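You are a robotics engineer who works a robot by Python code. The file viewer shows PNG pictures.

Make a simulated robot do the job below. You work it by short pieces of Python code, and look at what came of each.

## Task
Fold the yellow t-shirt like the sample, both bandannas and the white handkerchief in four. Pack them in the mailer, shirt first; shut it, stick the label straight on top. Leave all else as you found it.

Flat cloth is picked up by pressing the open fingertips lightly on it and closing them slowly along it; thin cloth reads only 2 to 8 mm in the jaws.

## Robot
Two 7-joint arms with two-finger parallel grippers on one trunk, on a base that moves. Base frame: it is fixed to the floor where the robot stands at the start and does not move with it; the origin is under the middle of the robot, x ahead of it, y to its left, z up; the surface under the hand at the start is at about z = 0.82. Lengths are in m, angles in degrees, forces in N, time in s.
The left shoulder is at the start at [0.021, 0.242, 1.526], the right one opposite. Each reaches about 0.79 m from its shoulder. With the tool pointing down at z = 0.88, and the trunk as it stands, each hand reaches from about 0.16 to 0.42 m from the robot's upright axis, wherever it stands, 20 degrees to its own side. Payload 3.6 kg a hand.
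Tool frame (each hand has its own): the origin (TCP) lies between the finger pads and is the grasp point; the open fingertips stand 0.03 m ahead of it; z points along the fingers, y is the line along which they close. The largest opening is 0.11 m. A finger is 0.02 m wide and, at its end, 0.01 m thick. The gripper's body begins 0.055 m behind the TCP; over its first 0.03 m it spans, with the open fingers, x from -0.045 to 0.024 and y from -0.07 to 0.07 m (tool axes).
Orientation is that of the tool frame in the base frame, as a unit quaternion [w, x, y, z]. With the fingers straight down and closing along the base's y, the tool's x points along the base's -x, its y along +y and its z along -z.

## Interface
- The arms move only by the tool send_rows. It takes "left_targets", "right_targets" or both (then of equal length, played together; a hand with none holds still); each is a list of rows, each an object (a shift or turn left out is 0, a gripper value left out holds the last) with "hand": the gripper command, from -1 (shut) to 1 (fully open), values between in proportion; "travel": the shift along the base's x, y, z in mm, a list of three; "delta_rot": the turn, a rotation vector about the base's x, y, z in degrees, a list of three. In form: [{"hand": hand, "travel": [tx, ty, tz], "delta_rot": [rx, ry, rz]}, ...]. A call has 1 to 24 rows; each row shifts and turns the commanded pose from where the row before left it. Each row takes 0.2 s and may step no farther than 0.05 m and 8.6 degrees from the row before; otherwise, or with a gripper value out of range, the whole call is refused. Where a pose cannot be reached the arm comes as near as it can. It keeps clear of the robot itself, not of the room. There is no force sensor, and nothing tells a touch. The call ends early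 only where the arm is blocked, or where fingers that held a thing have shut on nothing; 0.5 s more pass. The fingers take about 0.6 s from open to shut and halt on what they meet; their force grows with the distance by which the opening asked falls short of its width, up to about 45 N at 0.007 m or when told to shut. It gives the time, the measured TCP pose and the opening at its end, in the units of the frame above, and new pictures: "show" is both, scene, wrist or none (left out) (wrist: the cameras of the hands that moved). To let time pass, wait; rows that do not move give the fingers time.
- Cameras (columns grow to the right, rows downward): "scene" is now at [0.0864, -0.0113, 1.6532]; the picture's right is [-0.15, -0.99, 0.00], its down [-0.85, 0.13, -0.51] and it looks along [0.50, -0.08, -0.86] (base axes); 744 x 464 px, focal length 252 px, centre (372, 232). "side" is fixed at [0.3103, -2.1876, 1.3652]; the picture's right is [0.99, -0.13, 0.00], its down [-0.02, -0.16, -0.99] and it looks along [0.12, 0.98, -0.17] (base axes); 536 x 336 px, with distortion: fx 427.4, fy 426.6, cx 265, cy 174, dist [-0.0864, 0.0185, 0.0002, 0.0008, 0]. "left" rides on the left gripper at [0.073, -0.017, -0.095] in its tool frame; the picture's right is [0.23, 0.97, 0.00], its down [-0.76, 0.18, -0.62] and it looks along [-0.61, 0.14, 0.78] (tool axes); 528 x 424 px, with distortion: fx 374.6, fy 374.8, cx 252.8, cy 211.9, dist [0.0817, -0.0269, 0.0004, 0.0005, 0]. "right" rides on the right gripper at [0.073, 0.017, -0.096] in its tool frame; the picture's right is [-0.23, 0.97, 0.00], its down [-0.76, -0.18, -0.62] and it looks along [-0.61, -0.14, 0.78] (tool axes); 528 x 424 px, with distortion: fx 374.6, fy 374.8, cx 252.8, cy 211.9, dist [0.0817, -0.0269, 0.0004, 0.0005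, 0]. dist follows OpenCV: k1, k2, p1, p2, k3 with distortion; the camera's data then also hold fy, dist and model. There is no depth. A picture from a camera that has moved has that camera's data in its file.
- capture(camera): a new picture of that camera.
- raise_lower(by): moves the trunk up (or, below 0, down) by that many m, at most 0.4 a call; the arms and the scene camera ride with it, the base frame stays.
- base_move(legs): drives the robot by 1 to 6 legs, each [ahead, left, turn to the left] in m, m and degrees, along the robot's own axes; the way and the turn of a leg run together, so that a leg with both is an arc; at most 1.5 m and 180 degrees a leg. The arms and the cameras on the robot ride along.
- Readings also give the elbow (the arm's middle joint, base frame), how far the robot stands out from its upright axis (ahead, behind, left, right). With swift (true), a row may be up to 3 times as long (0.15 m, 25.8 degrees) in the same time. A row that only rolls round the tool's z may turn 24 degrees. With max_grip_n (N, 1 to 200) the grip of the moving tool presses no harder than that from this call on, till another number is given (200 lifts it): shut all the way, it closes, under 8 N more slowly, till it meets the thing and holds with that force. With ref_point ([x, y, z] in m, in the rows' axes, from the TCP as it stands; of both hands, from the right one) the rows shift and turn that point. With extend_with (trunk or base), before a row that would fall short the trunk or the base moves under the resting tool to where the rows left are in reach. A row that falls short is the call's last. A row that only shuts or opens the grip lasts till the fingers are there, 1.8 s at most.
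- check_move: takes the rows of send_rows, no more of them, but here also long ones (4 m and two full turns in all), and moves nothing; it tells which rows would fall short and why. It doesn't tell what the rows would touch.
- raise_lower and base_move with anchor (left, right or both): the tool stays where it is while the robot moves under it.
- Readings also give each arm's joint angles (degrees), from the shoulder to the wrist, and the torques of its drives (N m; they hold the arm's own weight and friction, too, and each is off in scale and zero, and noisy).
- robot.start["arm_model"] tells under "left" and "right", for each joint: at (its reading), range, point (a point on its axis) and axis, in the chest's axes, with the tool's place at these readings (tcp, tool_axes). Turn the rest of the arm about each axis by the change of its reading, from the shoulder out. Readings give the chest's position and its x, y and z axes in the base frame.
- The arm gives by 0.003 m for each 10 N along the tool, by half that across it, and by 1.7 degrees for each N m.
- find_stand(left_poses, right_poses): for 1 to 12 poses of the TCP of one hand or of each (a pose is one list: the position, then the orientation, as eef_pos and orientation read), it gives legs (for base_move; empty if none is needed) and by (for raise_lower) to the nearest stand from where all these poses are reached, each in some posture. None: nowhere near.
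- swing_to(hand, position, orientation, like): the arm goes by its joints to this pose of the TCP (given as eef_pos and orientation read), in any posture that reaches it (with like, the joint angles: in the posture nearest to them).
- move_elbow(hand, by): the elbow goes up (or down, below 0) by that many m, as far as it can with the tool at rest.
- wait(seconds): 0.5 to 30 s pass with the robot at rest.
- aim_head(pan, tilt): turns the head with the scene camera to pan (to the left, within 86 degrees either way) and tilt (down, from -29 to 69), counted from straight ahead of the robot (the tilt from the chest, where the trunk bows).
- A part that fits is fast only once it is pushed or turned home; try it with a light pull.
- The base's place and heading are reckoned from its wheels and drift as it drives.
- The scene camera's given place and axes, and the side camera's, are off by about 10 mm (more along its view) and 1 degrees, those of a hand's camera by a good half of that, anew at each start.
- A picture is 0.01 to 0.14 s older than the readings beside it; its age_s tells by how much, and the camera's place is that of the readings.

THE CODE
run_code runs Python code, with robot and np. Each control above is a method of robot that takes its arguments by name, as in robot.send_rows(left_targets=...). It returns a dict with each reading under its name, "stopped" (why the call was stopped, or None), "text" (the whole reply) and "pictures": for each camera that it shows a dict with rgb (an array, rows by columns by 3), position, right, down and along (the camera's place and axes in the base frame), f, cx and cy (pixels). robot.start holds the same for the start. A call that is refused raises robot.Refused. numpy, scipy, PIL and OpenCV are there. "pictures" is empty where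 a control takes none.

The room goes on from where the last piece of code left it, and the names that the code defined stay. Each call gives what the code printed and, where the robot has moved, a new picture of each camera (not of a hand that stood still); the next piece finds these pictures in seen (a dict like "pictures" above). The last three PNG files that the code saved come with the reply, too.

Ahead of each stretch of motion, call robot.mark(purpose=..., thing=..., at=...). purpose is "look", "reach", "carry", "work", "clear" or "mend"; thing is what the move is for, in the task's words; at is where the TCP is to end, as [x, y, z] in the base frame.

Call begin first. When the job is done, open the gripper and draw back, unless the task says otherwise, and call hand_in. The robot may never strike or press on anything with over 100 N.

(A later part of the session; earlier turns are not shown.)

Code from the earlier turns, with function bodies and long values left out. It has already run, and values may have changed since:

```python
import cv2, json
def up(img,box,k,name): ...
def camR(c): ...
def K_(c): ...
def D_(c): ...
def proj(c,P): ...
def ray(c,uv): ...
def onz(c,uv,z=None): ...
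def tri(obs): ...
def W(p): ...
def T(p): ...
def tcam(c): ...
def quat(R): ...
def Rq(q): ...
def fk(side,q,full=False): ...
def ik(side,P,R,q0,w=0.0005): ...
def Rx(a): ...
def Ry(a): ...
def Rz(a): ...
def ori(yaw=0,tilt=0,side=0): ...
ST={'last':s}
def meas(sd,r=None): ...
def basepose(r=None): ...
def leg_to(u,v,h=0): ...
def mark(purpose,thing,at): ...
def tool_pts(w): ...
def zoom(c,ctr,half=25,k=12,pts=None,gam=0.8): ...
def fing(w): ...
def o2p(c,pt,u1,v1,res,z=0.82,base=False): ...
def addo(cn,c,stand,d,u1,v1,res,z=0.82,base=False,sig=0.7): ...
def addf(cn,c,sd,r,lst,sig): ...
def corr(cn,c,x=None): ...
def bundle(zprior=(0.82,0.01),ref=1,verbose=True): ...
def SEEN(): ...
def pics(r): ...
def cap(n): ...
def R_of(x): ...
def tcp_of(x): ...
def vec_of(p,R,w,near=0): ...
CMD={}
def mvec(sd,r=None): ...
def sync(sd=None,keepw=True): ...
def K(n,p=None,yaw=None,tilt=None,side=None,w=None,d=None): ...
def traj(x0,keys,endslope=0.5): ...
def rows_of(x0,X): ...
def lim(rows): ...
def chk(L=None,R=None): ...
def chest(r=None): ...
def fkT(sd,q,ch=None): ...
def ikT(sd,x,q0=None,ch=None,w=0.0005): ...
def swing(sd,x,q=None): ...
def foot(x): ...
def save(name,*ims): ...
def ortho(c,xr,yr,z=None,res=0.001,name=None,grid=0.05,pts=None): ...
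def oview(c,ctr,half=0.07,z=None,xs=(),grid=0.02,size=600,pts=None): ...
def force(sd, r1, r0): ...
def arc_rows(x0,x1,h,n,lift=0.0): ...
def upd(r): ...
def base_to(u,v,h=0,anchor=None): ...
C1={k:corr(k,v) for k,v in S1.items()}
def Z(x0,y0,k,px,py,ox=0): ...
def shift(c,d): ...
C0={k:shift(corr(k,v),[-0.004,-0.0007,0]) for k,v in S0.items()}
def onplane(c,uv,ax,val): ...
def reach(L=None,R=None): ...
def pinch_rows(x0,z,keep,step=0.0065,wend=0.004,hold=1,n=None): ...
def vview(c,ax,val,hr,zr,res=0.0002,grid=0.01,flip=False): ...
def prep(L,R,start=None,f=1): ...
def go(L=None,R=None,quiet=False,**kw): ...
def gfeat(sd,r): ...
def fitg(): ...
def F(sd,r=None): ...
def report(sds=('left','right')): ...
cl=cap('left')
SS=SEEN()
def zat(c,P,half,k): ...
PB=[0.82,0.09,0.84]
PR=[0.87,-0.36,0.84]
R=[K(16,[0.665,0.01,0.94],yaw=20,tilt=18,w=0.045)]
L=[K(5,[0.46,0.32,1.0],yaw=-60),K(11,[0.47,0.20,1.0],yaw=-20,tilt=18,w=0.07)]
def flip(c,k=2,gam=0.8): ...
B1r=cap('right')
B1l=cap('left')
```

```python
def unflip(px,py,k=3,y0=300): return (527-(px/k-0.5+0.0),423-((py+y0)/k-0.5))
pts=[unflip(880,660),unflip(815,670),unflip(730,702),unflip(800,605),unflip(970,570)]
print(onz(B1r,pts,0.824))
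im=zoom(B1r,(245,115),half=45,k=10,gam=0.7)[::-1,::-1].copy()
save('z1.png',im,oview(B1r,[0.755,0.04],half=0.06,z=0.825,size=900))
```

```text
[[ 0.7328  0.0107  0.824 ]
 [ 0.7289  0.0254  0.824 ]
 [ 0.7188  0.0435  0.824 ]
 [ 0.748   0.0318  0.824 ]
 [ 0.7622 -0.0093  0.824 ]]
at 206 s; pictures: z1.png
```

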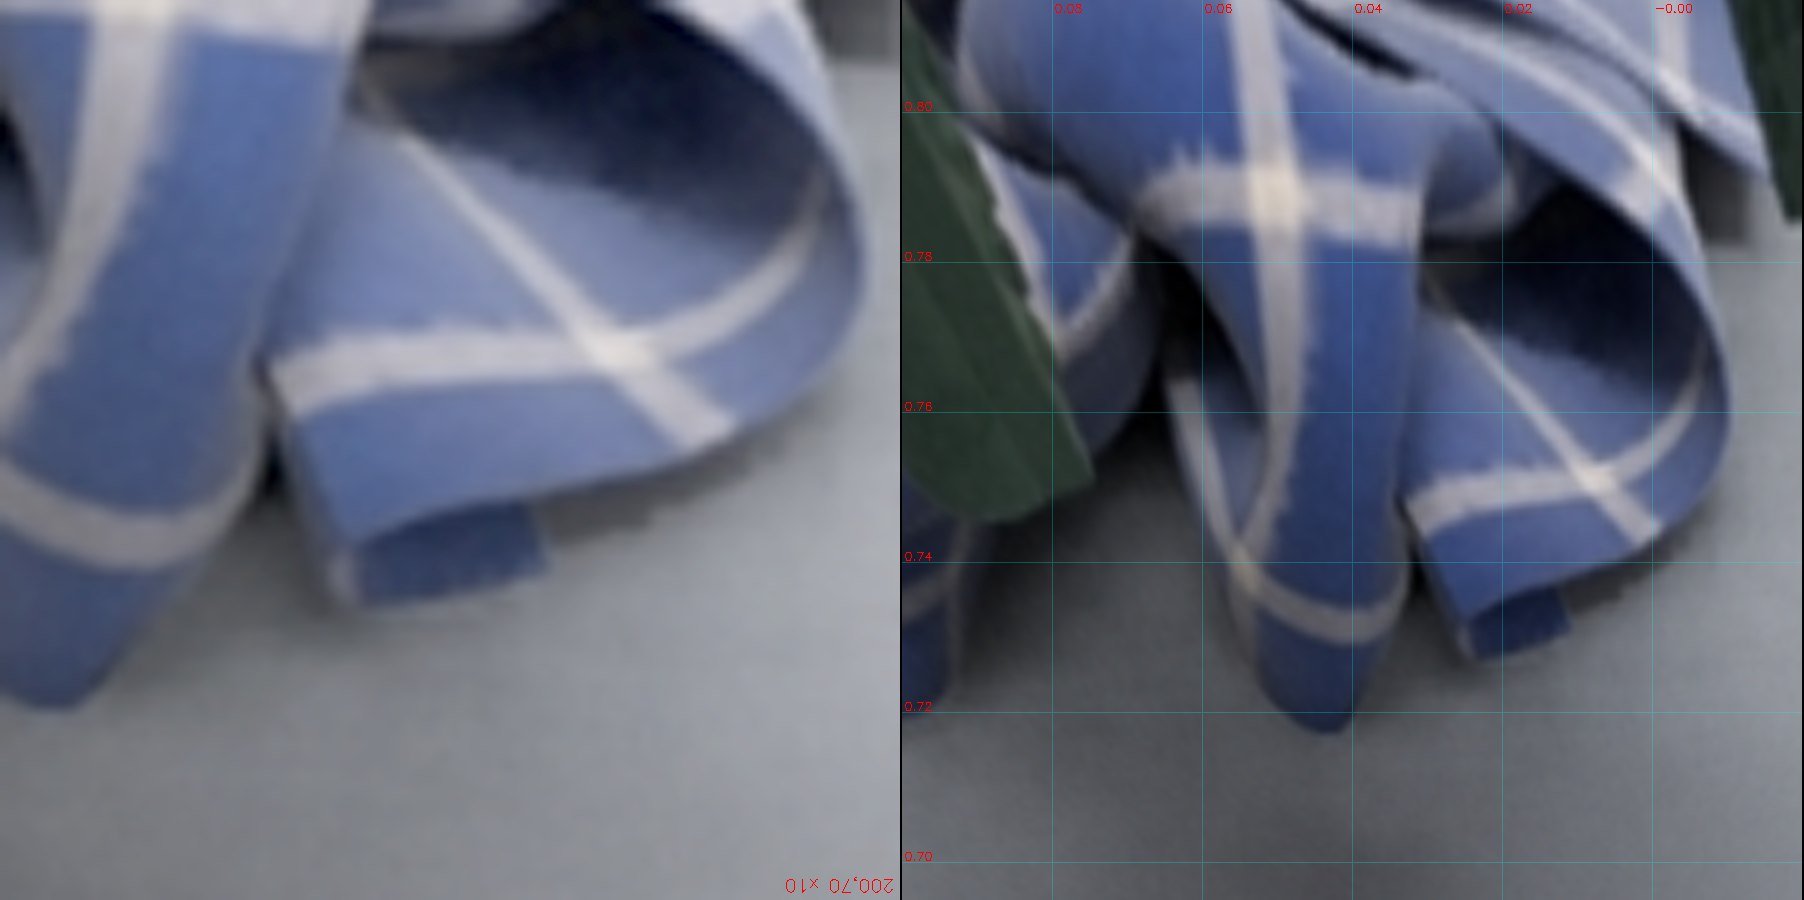

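```python
mark('reach','blue bandanna',[0.729,0.012,0.856])
R=[K(6,[0.722,0.008,0.868],yaw=24,tilt=30,w=0.027),K(5,[0.743,0.018,0.8295])]
r=go(None,R)
c=cap('right'); save('z1.png',flip(c,3)[450:,300:1300])
```

```text
R tip [0.7427 0.0163 0.8291] ang [24.2 29.7  0.1] w 0.0256 | err [-0.3 -1.7 -0.4] F [0.  0.3 1. ] 
   q [65.4, -1.7, -65.2, 48.0, 57.4, -68.0, 42.1] elb [ 0.42 -0.21  1.06]
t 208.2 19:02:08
at 208 s; pictures: scene, right, side, z1.png
```

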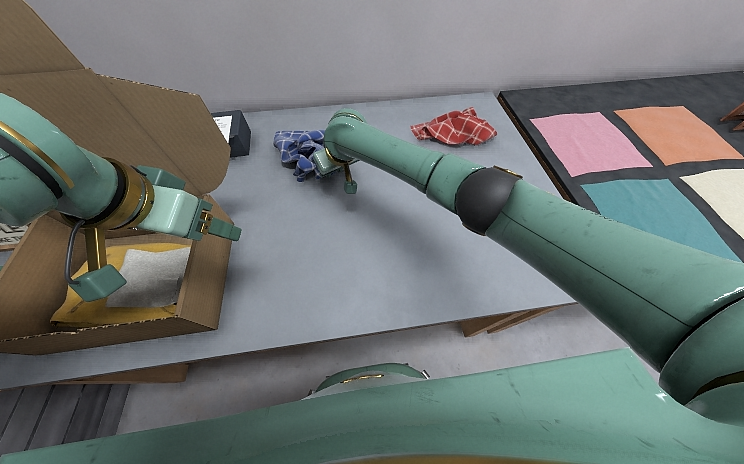

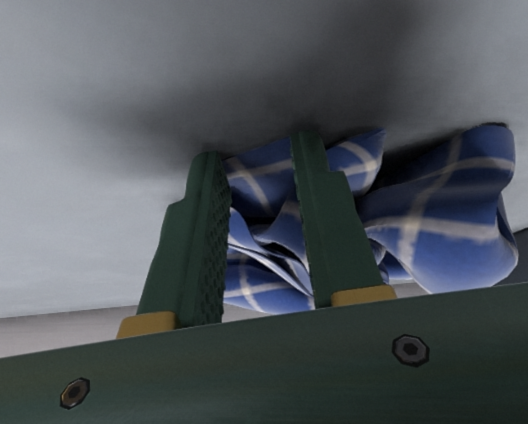

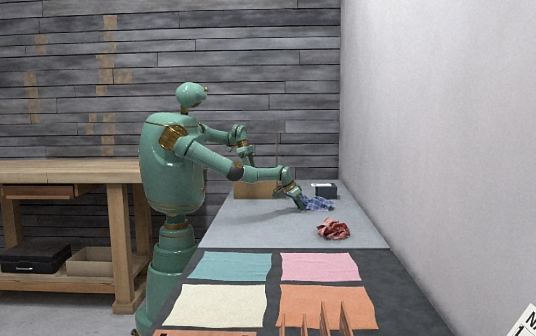

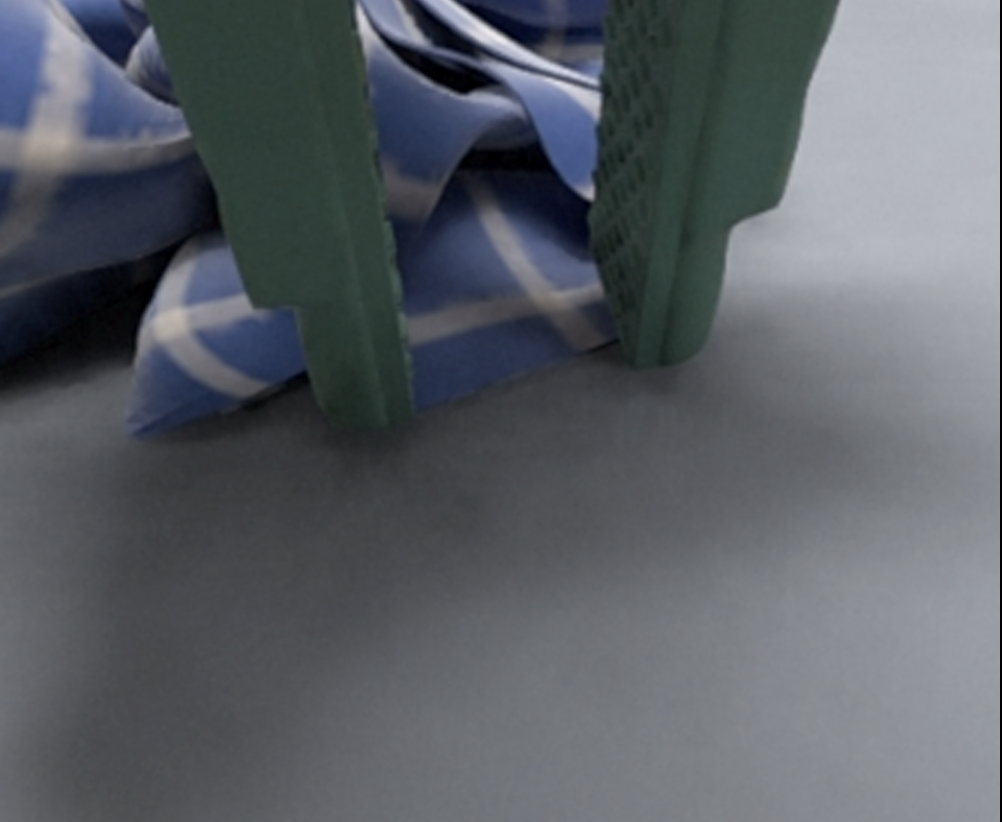

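```python
A=traj(CMD['right'],[K(1,d=[0.002,0.001,0.004]),K(1,d=[0.0055,0.002,0]),K(2,[0.7505,0.021,0.8272])])
r=go(None,np.vstack([A,pinch_rows(A[-1],0.8272,[-0.4,0.9,0])]))
c=cap('right'); save('z1.png',flip(c,3)[450:,300:1300])
```

```text
R tip [0.7453 0.0313 0.8289] ang [24.1 30.1  0. ] w 0.0000 | err [-0.5 -0.2  1.7] F [0.  0.2 5.4] 
   q [66.2, -5.1, -65.1, 43.1, 56.5, -65.9, 40.9] elb [ 0.42 -0.19  1.07]
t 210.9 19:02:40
at 211 s; pictures: scene, right, side, z1.png
```

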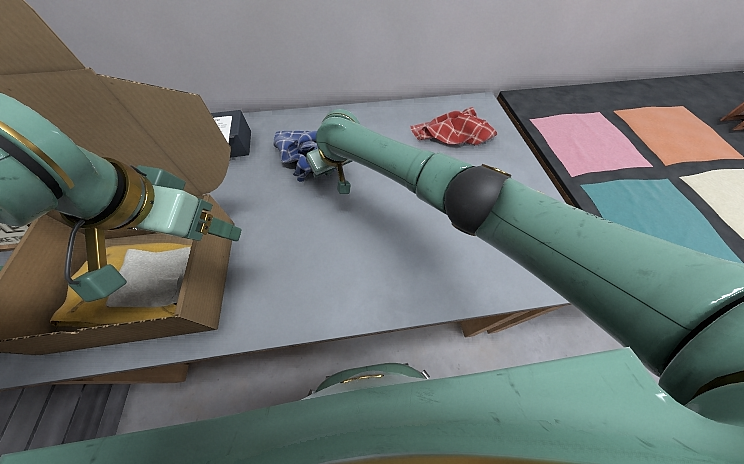

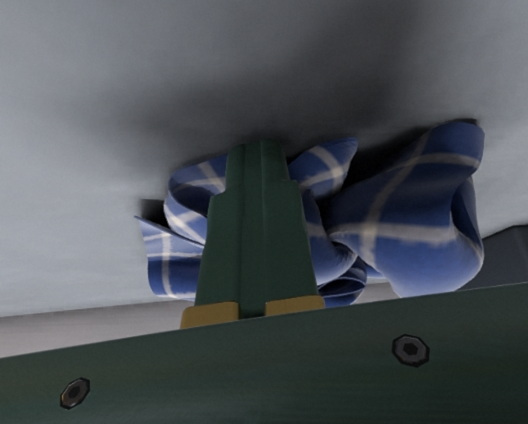

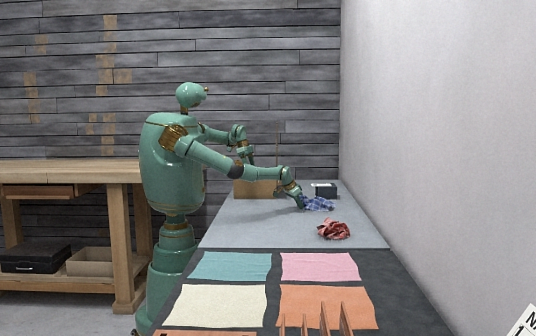

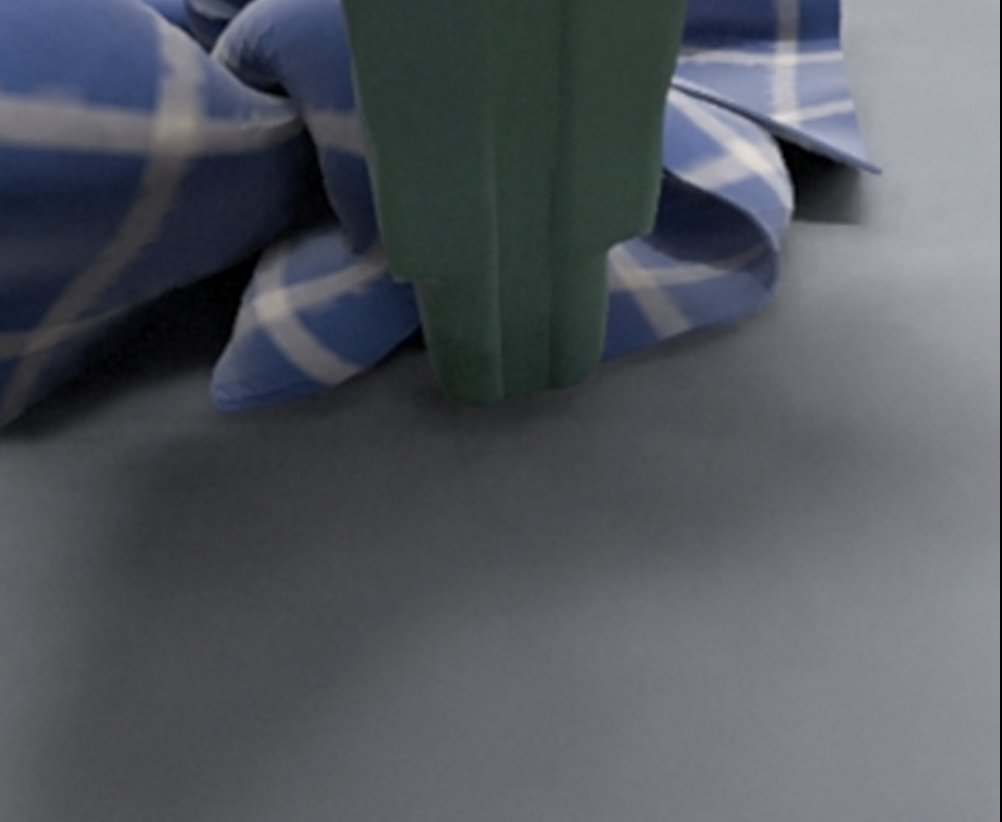

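```python
B2r=SEEN()['right']; B2s=SEEN()['side']
save('z1.png',zoom(B2r,(160,230),half=60,k=7,gam=0.7)[::-1,::-1].copy(),zoom(SS['scene'],(330,160),half=21,k=20,gam=0.7))
for z in(0.82,0.83,0.84,0.85,0.86):
    P=onz(B2r,[(134,215.5)],z)[0]; print(P,proj(SS['scene'],P).round(1),proj(C1['scene'],P).round(1),proj(B1r,P).round(1),proj(B2s,P).round(1))
```

```text
[ 0.8129 -0.0175  0.82  ] [[343.2 152.9]] [[236.4 162.2]] [[193.3 172.9]] [[316.2 210.6]]
[ 0.7891 -0.016   0.83  ] [[343.  156.1]] [[233.1 165.7]] [[194.9 163.2]] [[311.5 208.6]]
[ 0.7654 -0.0146  0.84  ] [[342.8 159.4]] [[229.5 169.4]] [[196.9 151.8]] [[306.8 206.6]]
[ 0.7416 -0.0131  0.85  ] [[342.6 162.9]] [[225.7 173.3]] [[199.2 138.2]] [[302.1 204.6]]
[ 0.7179 -0.0116  0.86  ] [[342.4 166.7]] [[221.7 177.5]] [[202.  121.5]] [[297.4 202.7]]
at 211 s; pictures: z1.png
```

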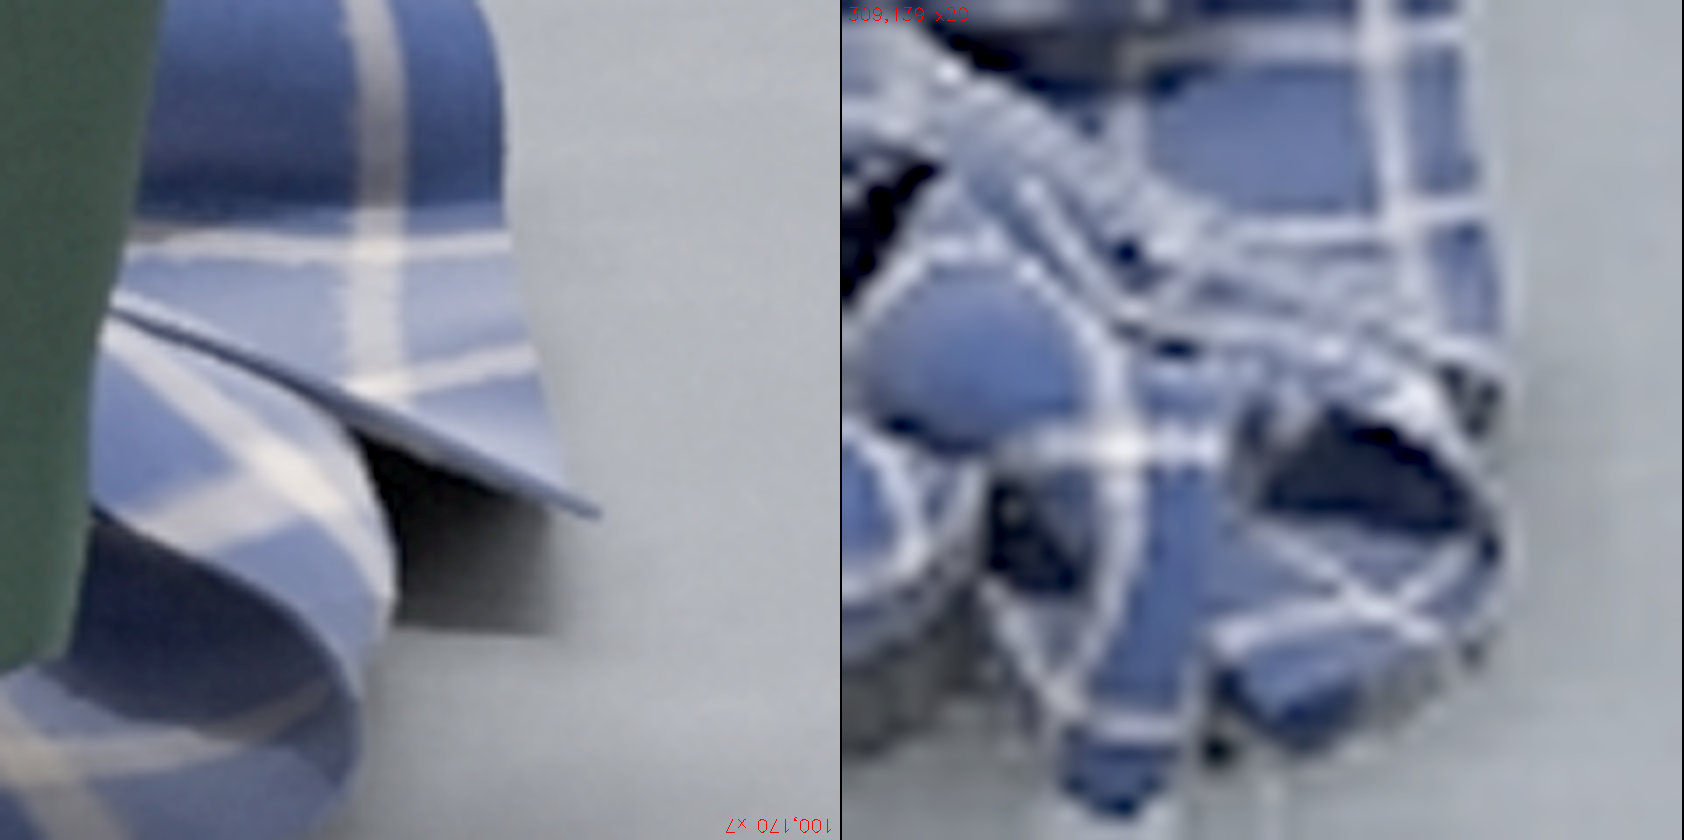

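```python
mark('mend','blue bandanna',[0.745,-0.01,0.853])
r=go(None,[K(2,d=[-0.004,-0.002,0.010],w=0.014),K(5,[0.728,-0.012,0.842],yaw=15,tilt=42,w=0.03)])
B3r=cap('right'); B3s=cap('scene'); save('z1.png',flip(B3r,3)[400:,300:1300],zoom(B3s,(325,165),half=35,k=12,gam=0.7))
```

```text
R tip [ 0.7274 -0.0136  0.8419] ang [14.7 42.3  0.1] w 0.0310 | err [-0.6 -1.6 -0.1] F [-0.1 -0.3  0.6] 
   q [57.5, 9.8, -67.0, 72.5, 37.7, -69.1, 67.1] elb [ 0.4  -0.27  1.02]
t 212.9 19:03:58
at 213 s; pictures: scene, right, side, z1.png
```

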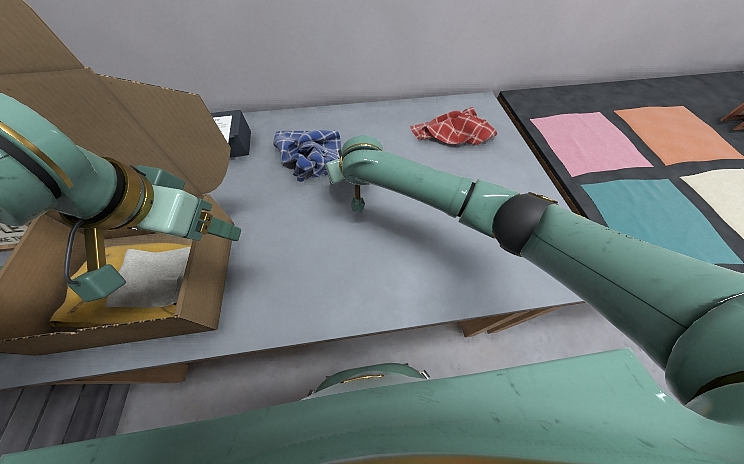

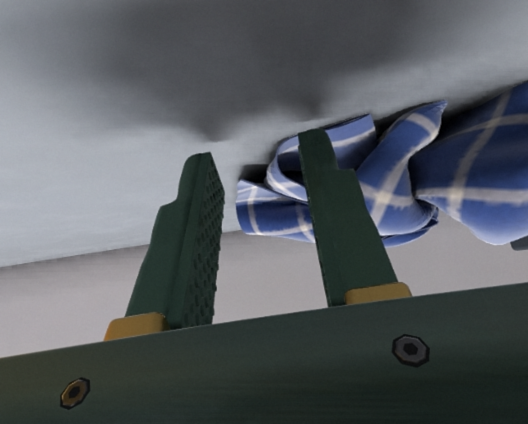

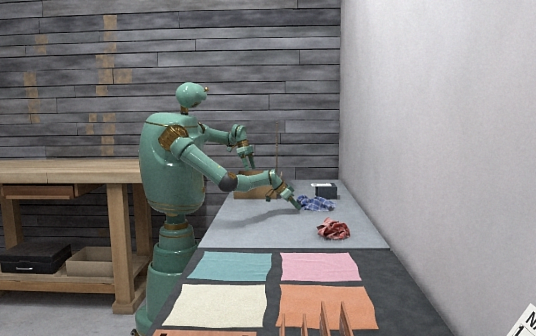

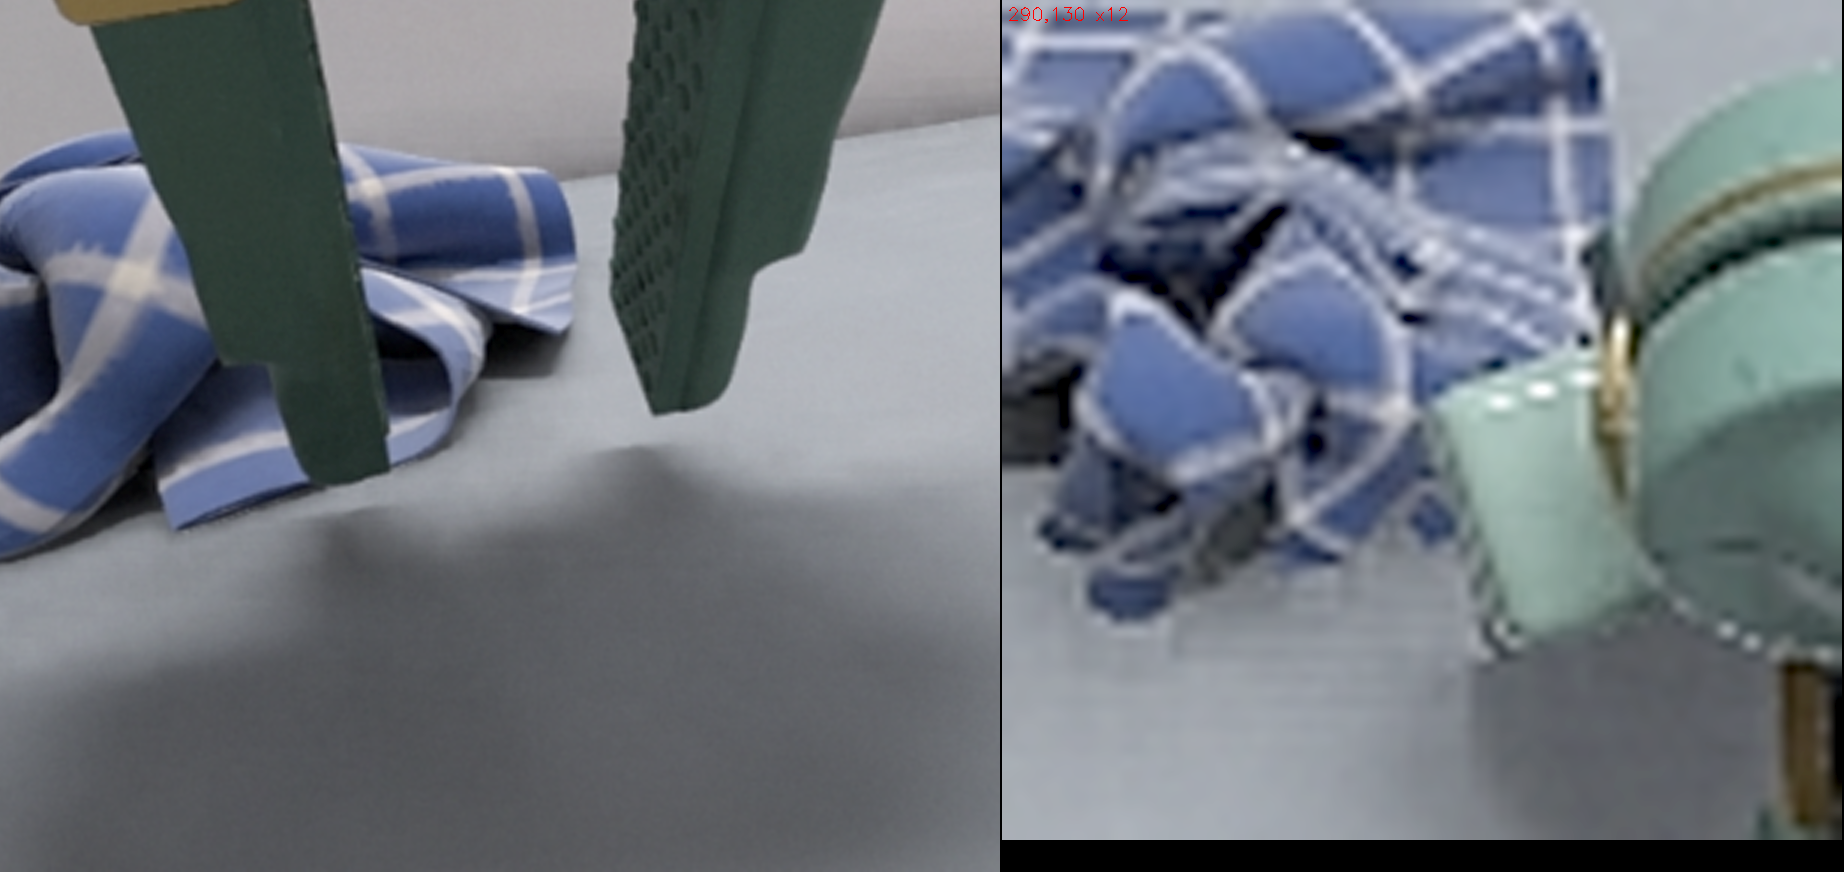

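```python
def uf(px,py,x0=300,y0=400,k=3): return (527-((px+x0)/k-0.5),423-((py+y0)/k-0.5))
print('corner',tri([(B3r,uf(560,333)),(B2r,(134,215.5))]))
print('cross',tri([(B3r,uf(465,333)),(B2r,uf(762,158,300,450))]))
for z in(0.824,0.83,0.836,0.842): print(onz(B3r,[uf(452,400)],z),onz(B2r,[uf(778,270,300,450)],z))
print('flap left end',onz(B3r,[uf(173,527)],0.825))
```

```text
corner (array([ 0.7878, -0.0157,  0.8302]), [array([-0.5,  0.8]), array([ 0.7, -0.8])])
cross (array([0.7899, 0.0015, 0.8321]), [array([-0.8,  1.2]), array([ 1.2, -1.3])])
[[0.7751 0.0036 0.824 ]] [[ 0.7698 -0.0014  0.824 ]]
[[ 0.7568 -0.0002  0.83  ]] [[ 0.7583 -0.0018  0.83  ]]
[[ 0.7384 -0.004   0.836 ]] [[ 0.7467 -0.0021  0.836 ]]
[[ 0.72   -0.0078  0.842 ]] [[ 0.7352 -0.0025  0.842 ]]
flap left end [[0.7329 0.0358 0.825 ]]
at 213 s; pictures: none, as the robot has not moved
```

```python
A=traj(CMD['right'],[K(4,[0.768,0.005,0.853],yaw=10,tilt=34,w=0.03),K(4,[0.774,0.006,0.8302])])
r=go(None,A)
B4r=cap('right'); save('z1.png',flip(B4r,3)[400:,300:1300])
```

```text
R tip [0.7736 0.0049 0.8308] ang [10.  34.   0.3] w 0.0310 | err [-0.4 -1.1  0.6] F [ 0.2 -0.3  2.2] 
   q [66.9, -6.8, -64.2, 37.8, 46.3, -63.1, 55.0] elb [ 0.42 -0.18  1.07]
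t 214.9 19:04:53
at 215 s; pictures: scene, right, side, z1.png
```

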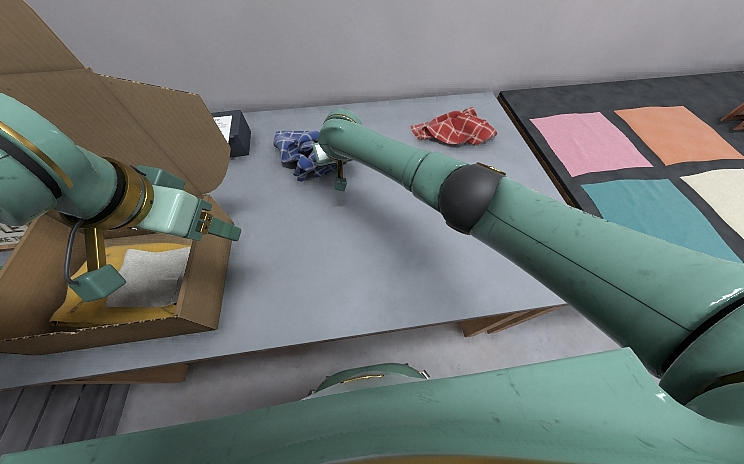

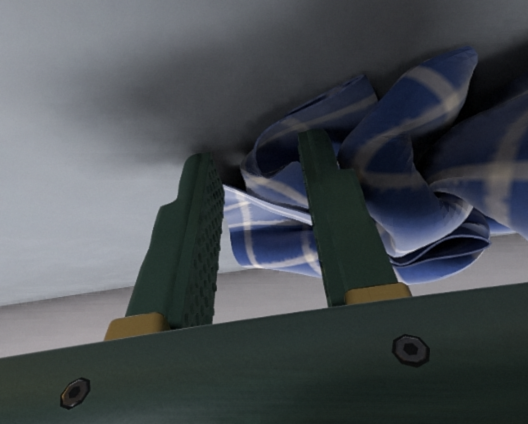

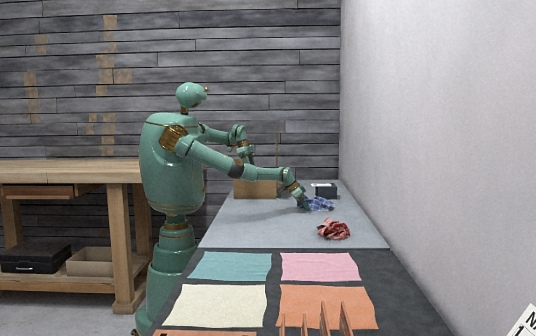

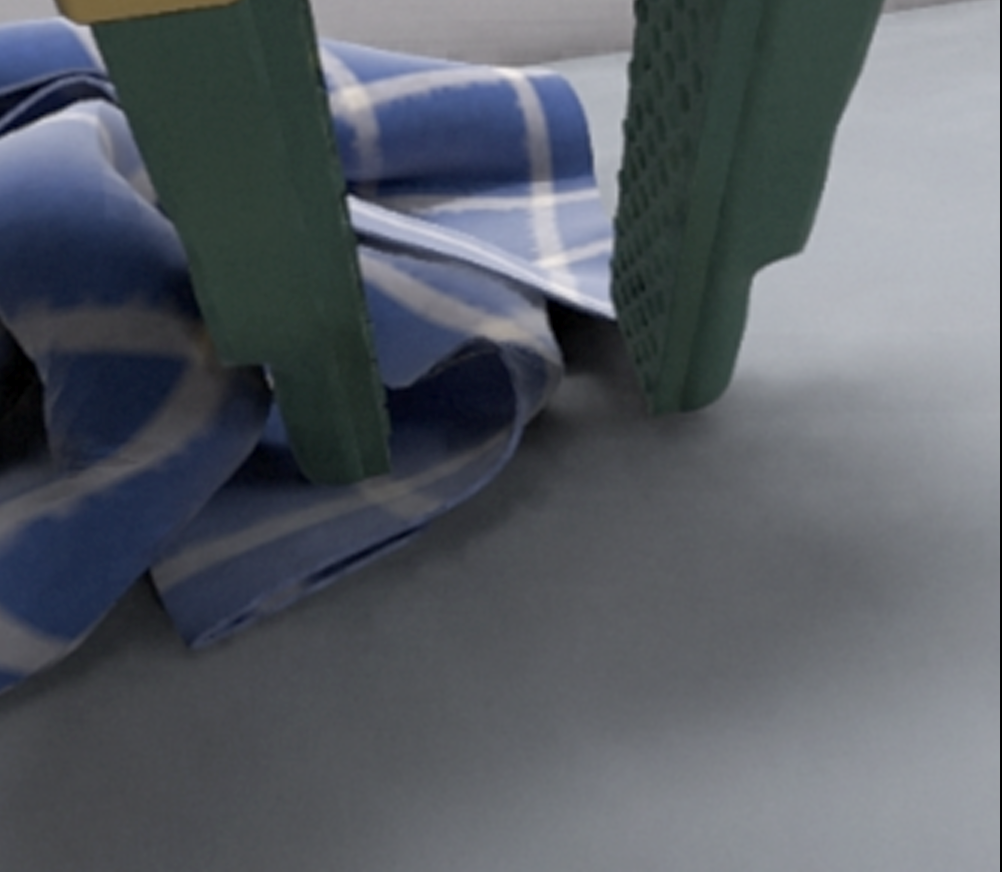

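```python
r=go(None,pinch_rows(CMD['right'],0.8302,[0,1,0]))
B4r=cap('right'); save('z1.png',flip(B4r,3)[400:,300:1300])
```

```text
R tip [0.7709 0.0179 0.8306] ang [ 9.9 34.1  0.4] w 0.0018 | err [-0.8 -0.9  0.4] F [0.4 0.1 2.5] 
   q [67.2, -9.0, -64.4, 35.6, 45.5, -62.4, 55.5] elb [ 0.42 -0.17  1.07]
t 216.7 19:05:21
at 217 s; pictures: scene, right, side, z1.png
```

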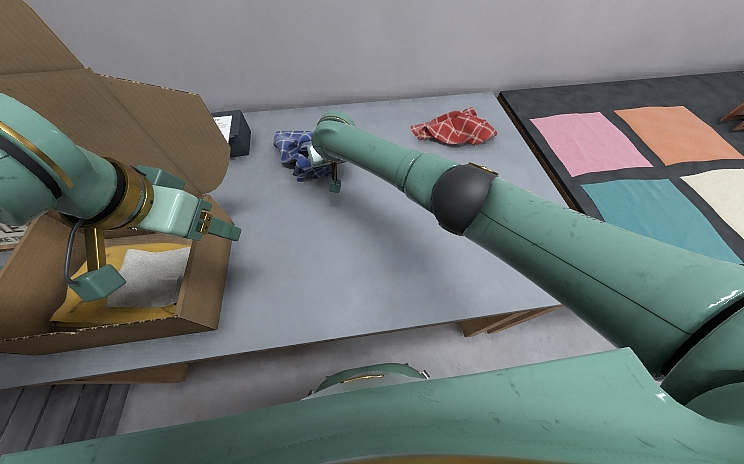

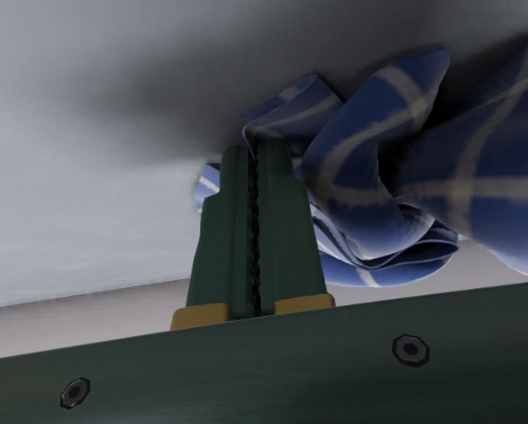

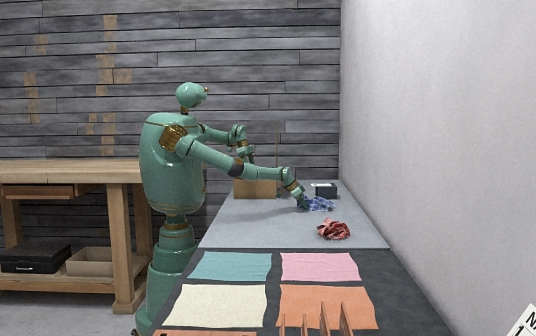

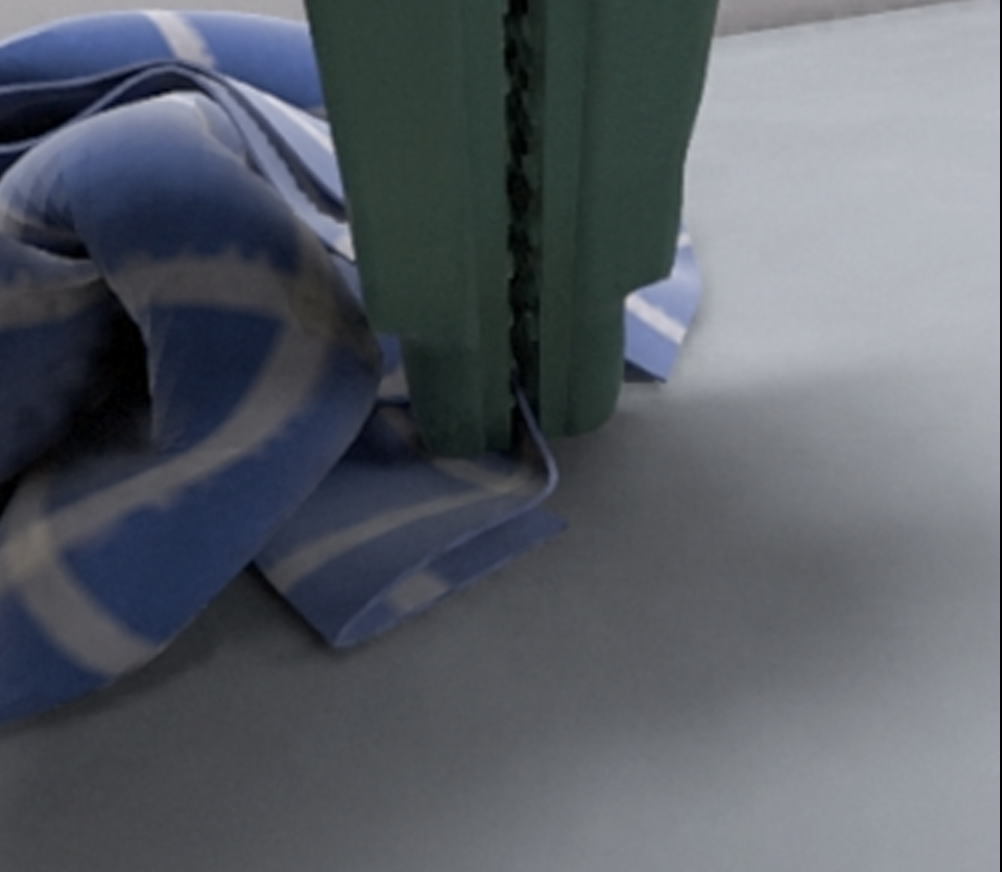

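```python
def track(sd,X,q=None):
    q=np.array(ST['last'][sd+'_joint angles'] if q is None else q,float); out=[]
    for x in X:
        q,e,er=ikT(sd,x,q,w=0.002); out.append(np.r_[q,e,er])
    return np.array(out)
for yaw,tl in((50,70),(70,65),(35,75),(60,50)):
    R=[K(5,[0.73,0.0,0.95],tilt=42,yaw=14),K(15,[0.55,-0.08,1.28],yaw=yaw,tilt=tl)]
    print(yaw,tl,reach(None,R),track('right',traj(CMD['right'],R)[1::2])[-1].round())
```

```text
50 70 every row is in reach [ 74.  38. -27. 131.  97. -92.  55.   0.   0.]
70 65 every row is in reach [ 75.  37. -26. 116. 122. -93.  29.   0.   0.]
35 75 every row is in reach [  74.   33.  -31.  140.   82. -106.   78.    0.    0.]
60 50 every row is in reach [  88.   33.  -34.  113.  126. -112.   52.    0.    0.]
at 217 s; pictures: scene, side
```

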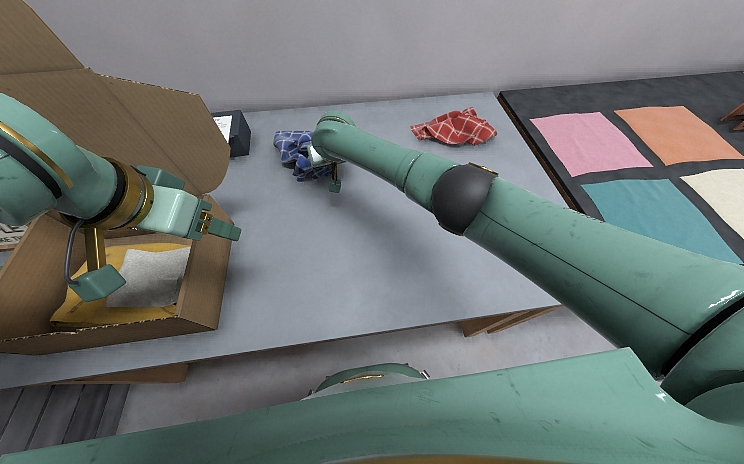

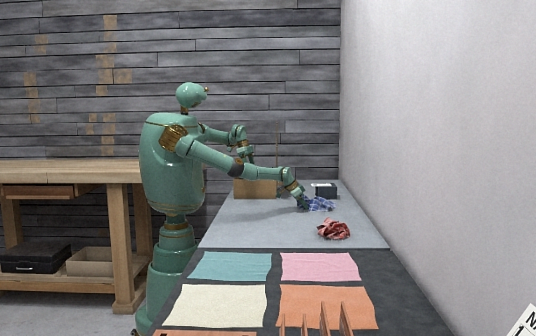

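```python
mark('work','blue bandanna',[0.55,-0.1,1.29])
R=[K(5,[0.73,-0.005,0.95],tilt=42,yaw=14),K(17,[0.56,-0.08,1.28],yaw=70,tilt=65)]
L=[K(6),K(16,[0.47,0.14,0.99],yaw=-62,tilt=45,w=0.05)]
print(reach(L,R))
r=go(L,R)
r=upd(robot.aim_head(pan=-4,tilt=44))
def look3(P,name='z1.png',hs=120,ks=4,hd=55,kd=8):
    a=cap('scene');b=cap('side'); save(name,zat(a,P,hs,ks),zat(b,P,hd,kd)); return a,b
Hs,Hd=look3([0.56,-0.08,1.07],hs=150,ks=3)
```

```text
left hand would fall short: row 12, 15 (row 12: joint 4 at its end (1 is at the shoulder); short by 0.004 m and 4.0 degrees; another posture of the arm reaches the last pose; with extend_with the robot looks for a place from which the rows are in reach)
TEXT: ['left hand out of reach, approached as far as the arm can: row 12 (row 12: joint 4 at its end (1 is at the shoulder); short by 0.004 m and 4.0 degrees)']
L tip [0.4704 0.1863 0.9981] ang [-28.2  22.9  -0.1] w 0.0644 | err [ 0.4 46.3  8.1] F [ 1.6 -0.7 -0.9] 
   q [66.5, 60.5, -59.6, 143.7, 100.6, -107.4, 82.8] elb [0.31 0.5  1.14]
R tip [ 0.6538 -0.0413  1.1081] ang [34.7 52.9  0.2] w 0.0014 | err [  93.8   38.7 -171.9] F [-0.2  0.1  0.4] 
   q [68.4, 27.4, -49.8, 114.4, 72.4, -93.5, 60.4] elb [ 0.41 -0.37  1.09]
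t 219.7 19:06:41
at 221 s; pictures: scene, right, left, side, z1.png
```

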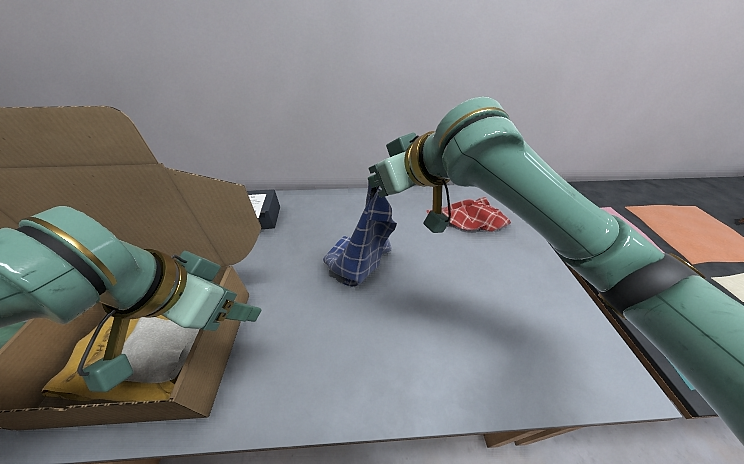

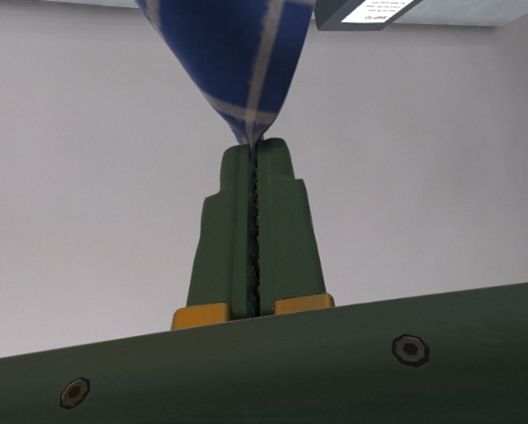

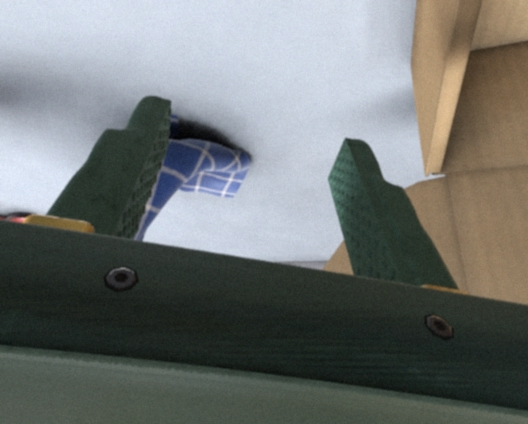

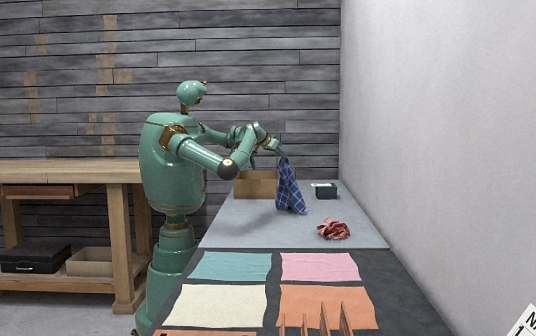

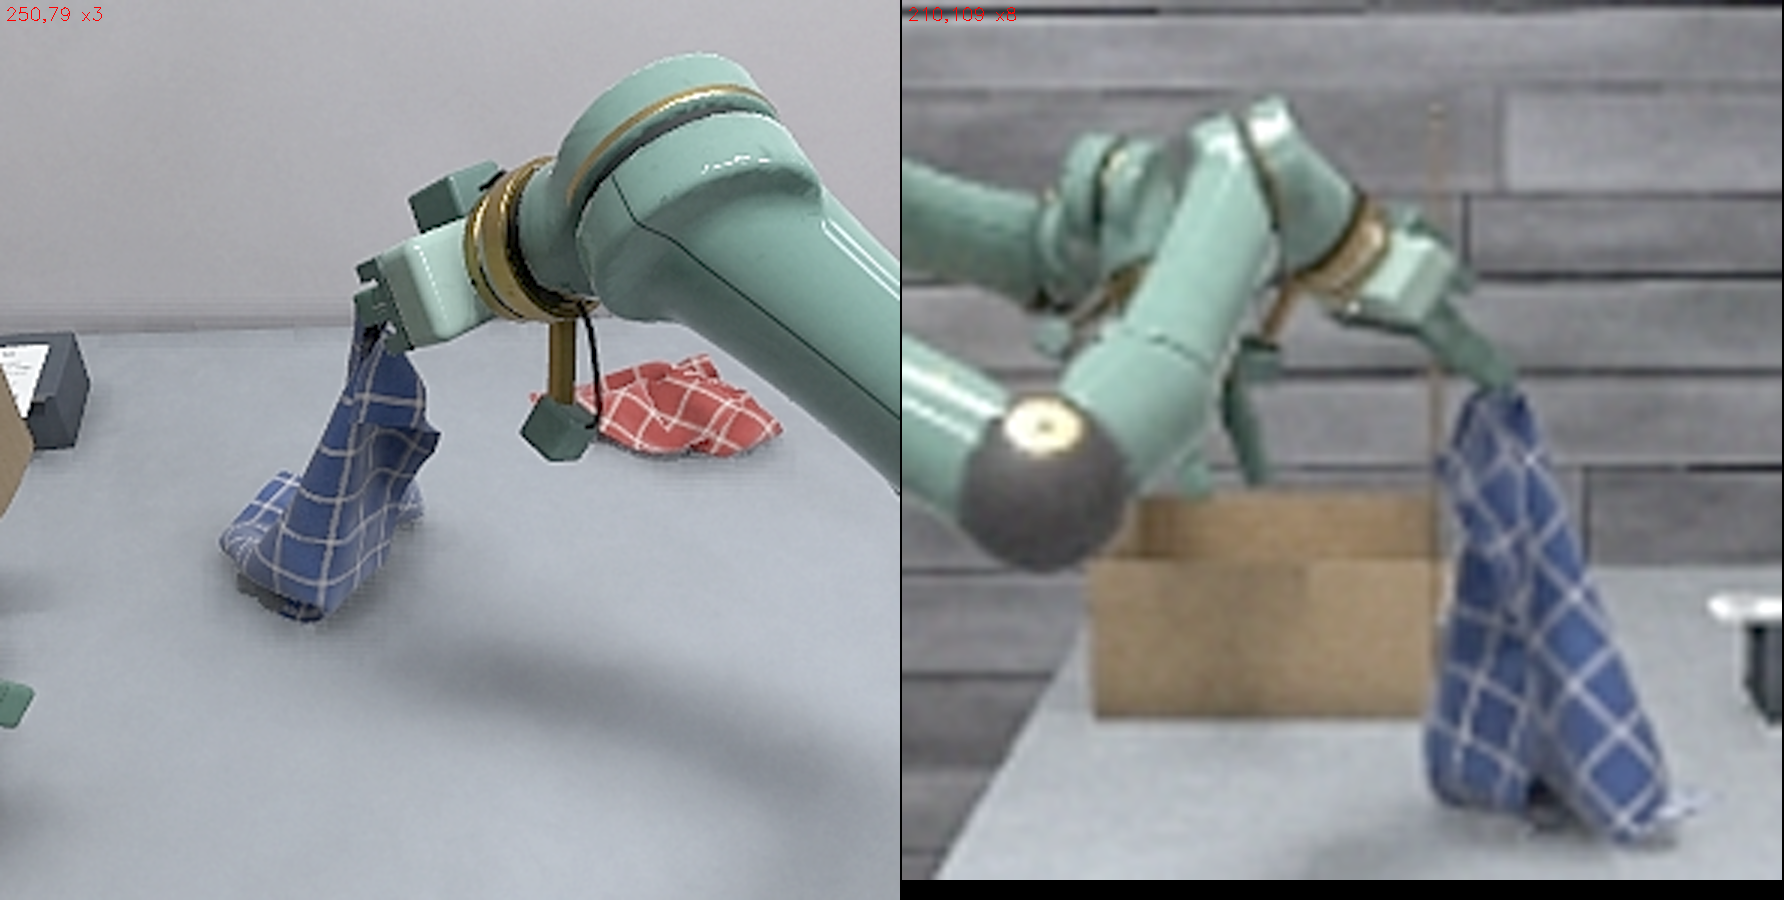

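```python
def go(L=None,R=None,quiet=False,check=True,**kw):
    X,rows,n=prep(L,R,f=3 if kw.get('swift') else 1)
    if check:
        idx=np.unique(np.linspace(0,n-1,min(n,24)).round().astype(int))
        t=robot.check_move(**{sd+'_targets':rows_of(CMD[sd],X[sd][idx]) for sd in X})['text']
        if 'every row is in reach' not in t: raise RuntimeError('NOT MOVED: '+t)
    for i in range(0,n,24):
        r=upd(robot.send_rows(**{sd+'_targets':v[i:i+24] for sd,v in rows.items()},**kw))
        for sd in X: CMD[sd]=X[sd][min(i+24,n)-1].copy()
        extra=[l for l in r['text'].split('\n') if not l.startswith(('time_s','left_','right_','trunk travel','robot x','stands out','chest ','head pan','left joints allow','right joints allow'))]
        if extra: print('TEXT:',extra)
        if r.get('stopped') or any('out of reach' in e for e in extra):
            report(list(X)); sync(); raise RuntimeError('stopped, synced')
    if not quiet: report(list(X))
    return r
sync(); CMD['left'][6]=0.064
R=[K(14,[0.56,-0.08,1.42],yaw=65,tilt=78)]
L=[K(14,[0.52,0.16,1.0],yaw=-55,tilt=30,w=0.05)]
r=go(L,R)
Hs,Hd=look3([0.56,-0.08,1.12],hs=200,ks=2,hd=70,kd=6)
```

```text
L tip [0.5197 0.1599 1.    ] ang [-55.   30.2  -0.5] w 0.0511 | err [-0.3 -0.1 -0. ] F [ 0.9 -0.8  0.7] 
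   q [58.5, 57.4, -50.0, 130.1, 101.6, -92.0, 36.0] elb [0.31 0.49 1.11]
R tip [ 0.5594 -0.0804  1.4208] ang [65.7 78.1 -0.7] w 0.0014 | err [-0.6 -0.4  0.8] F [-0.4 -1.2  0.5] 
   q [91.5, 33.3, -25.7, 106.2, 117.9, -86.3, 33.3] elb [ 0.42 -0.41  1.21]
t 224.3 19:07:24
at 225 s; pictures: scene, right, left, side, z1.png
```

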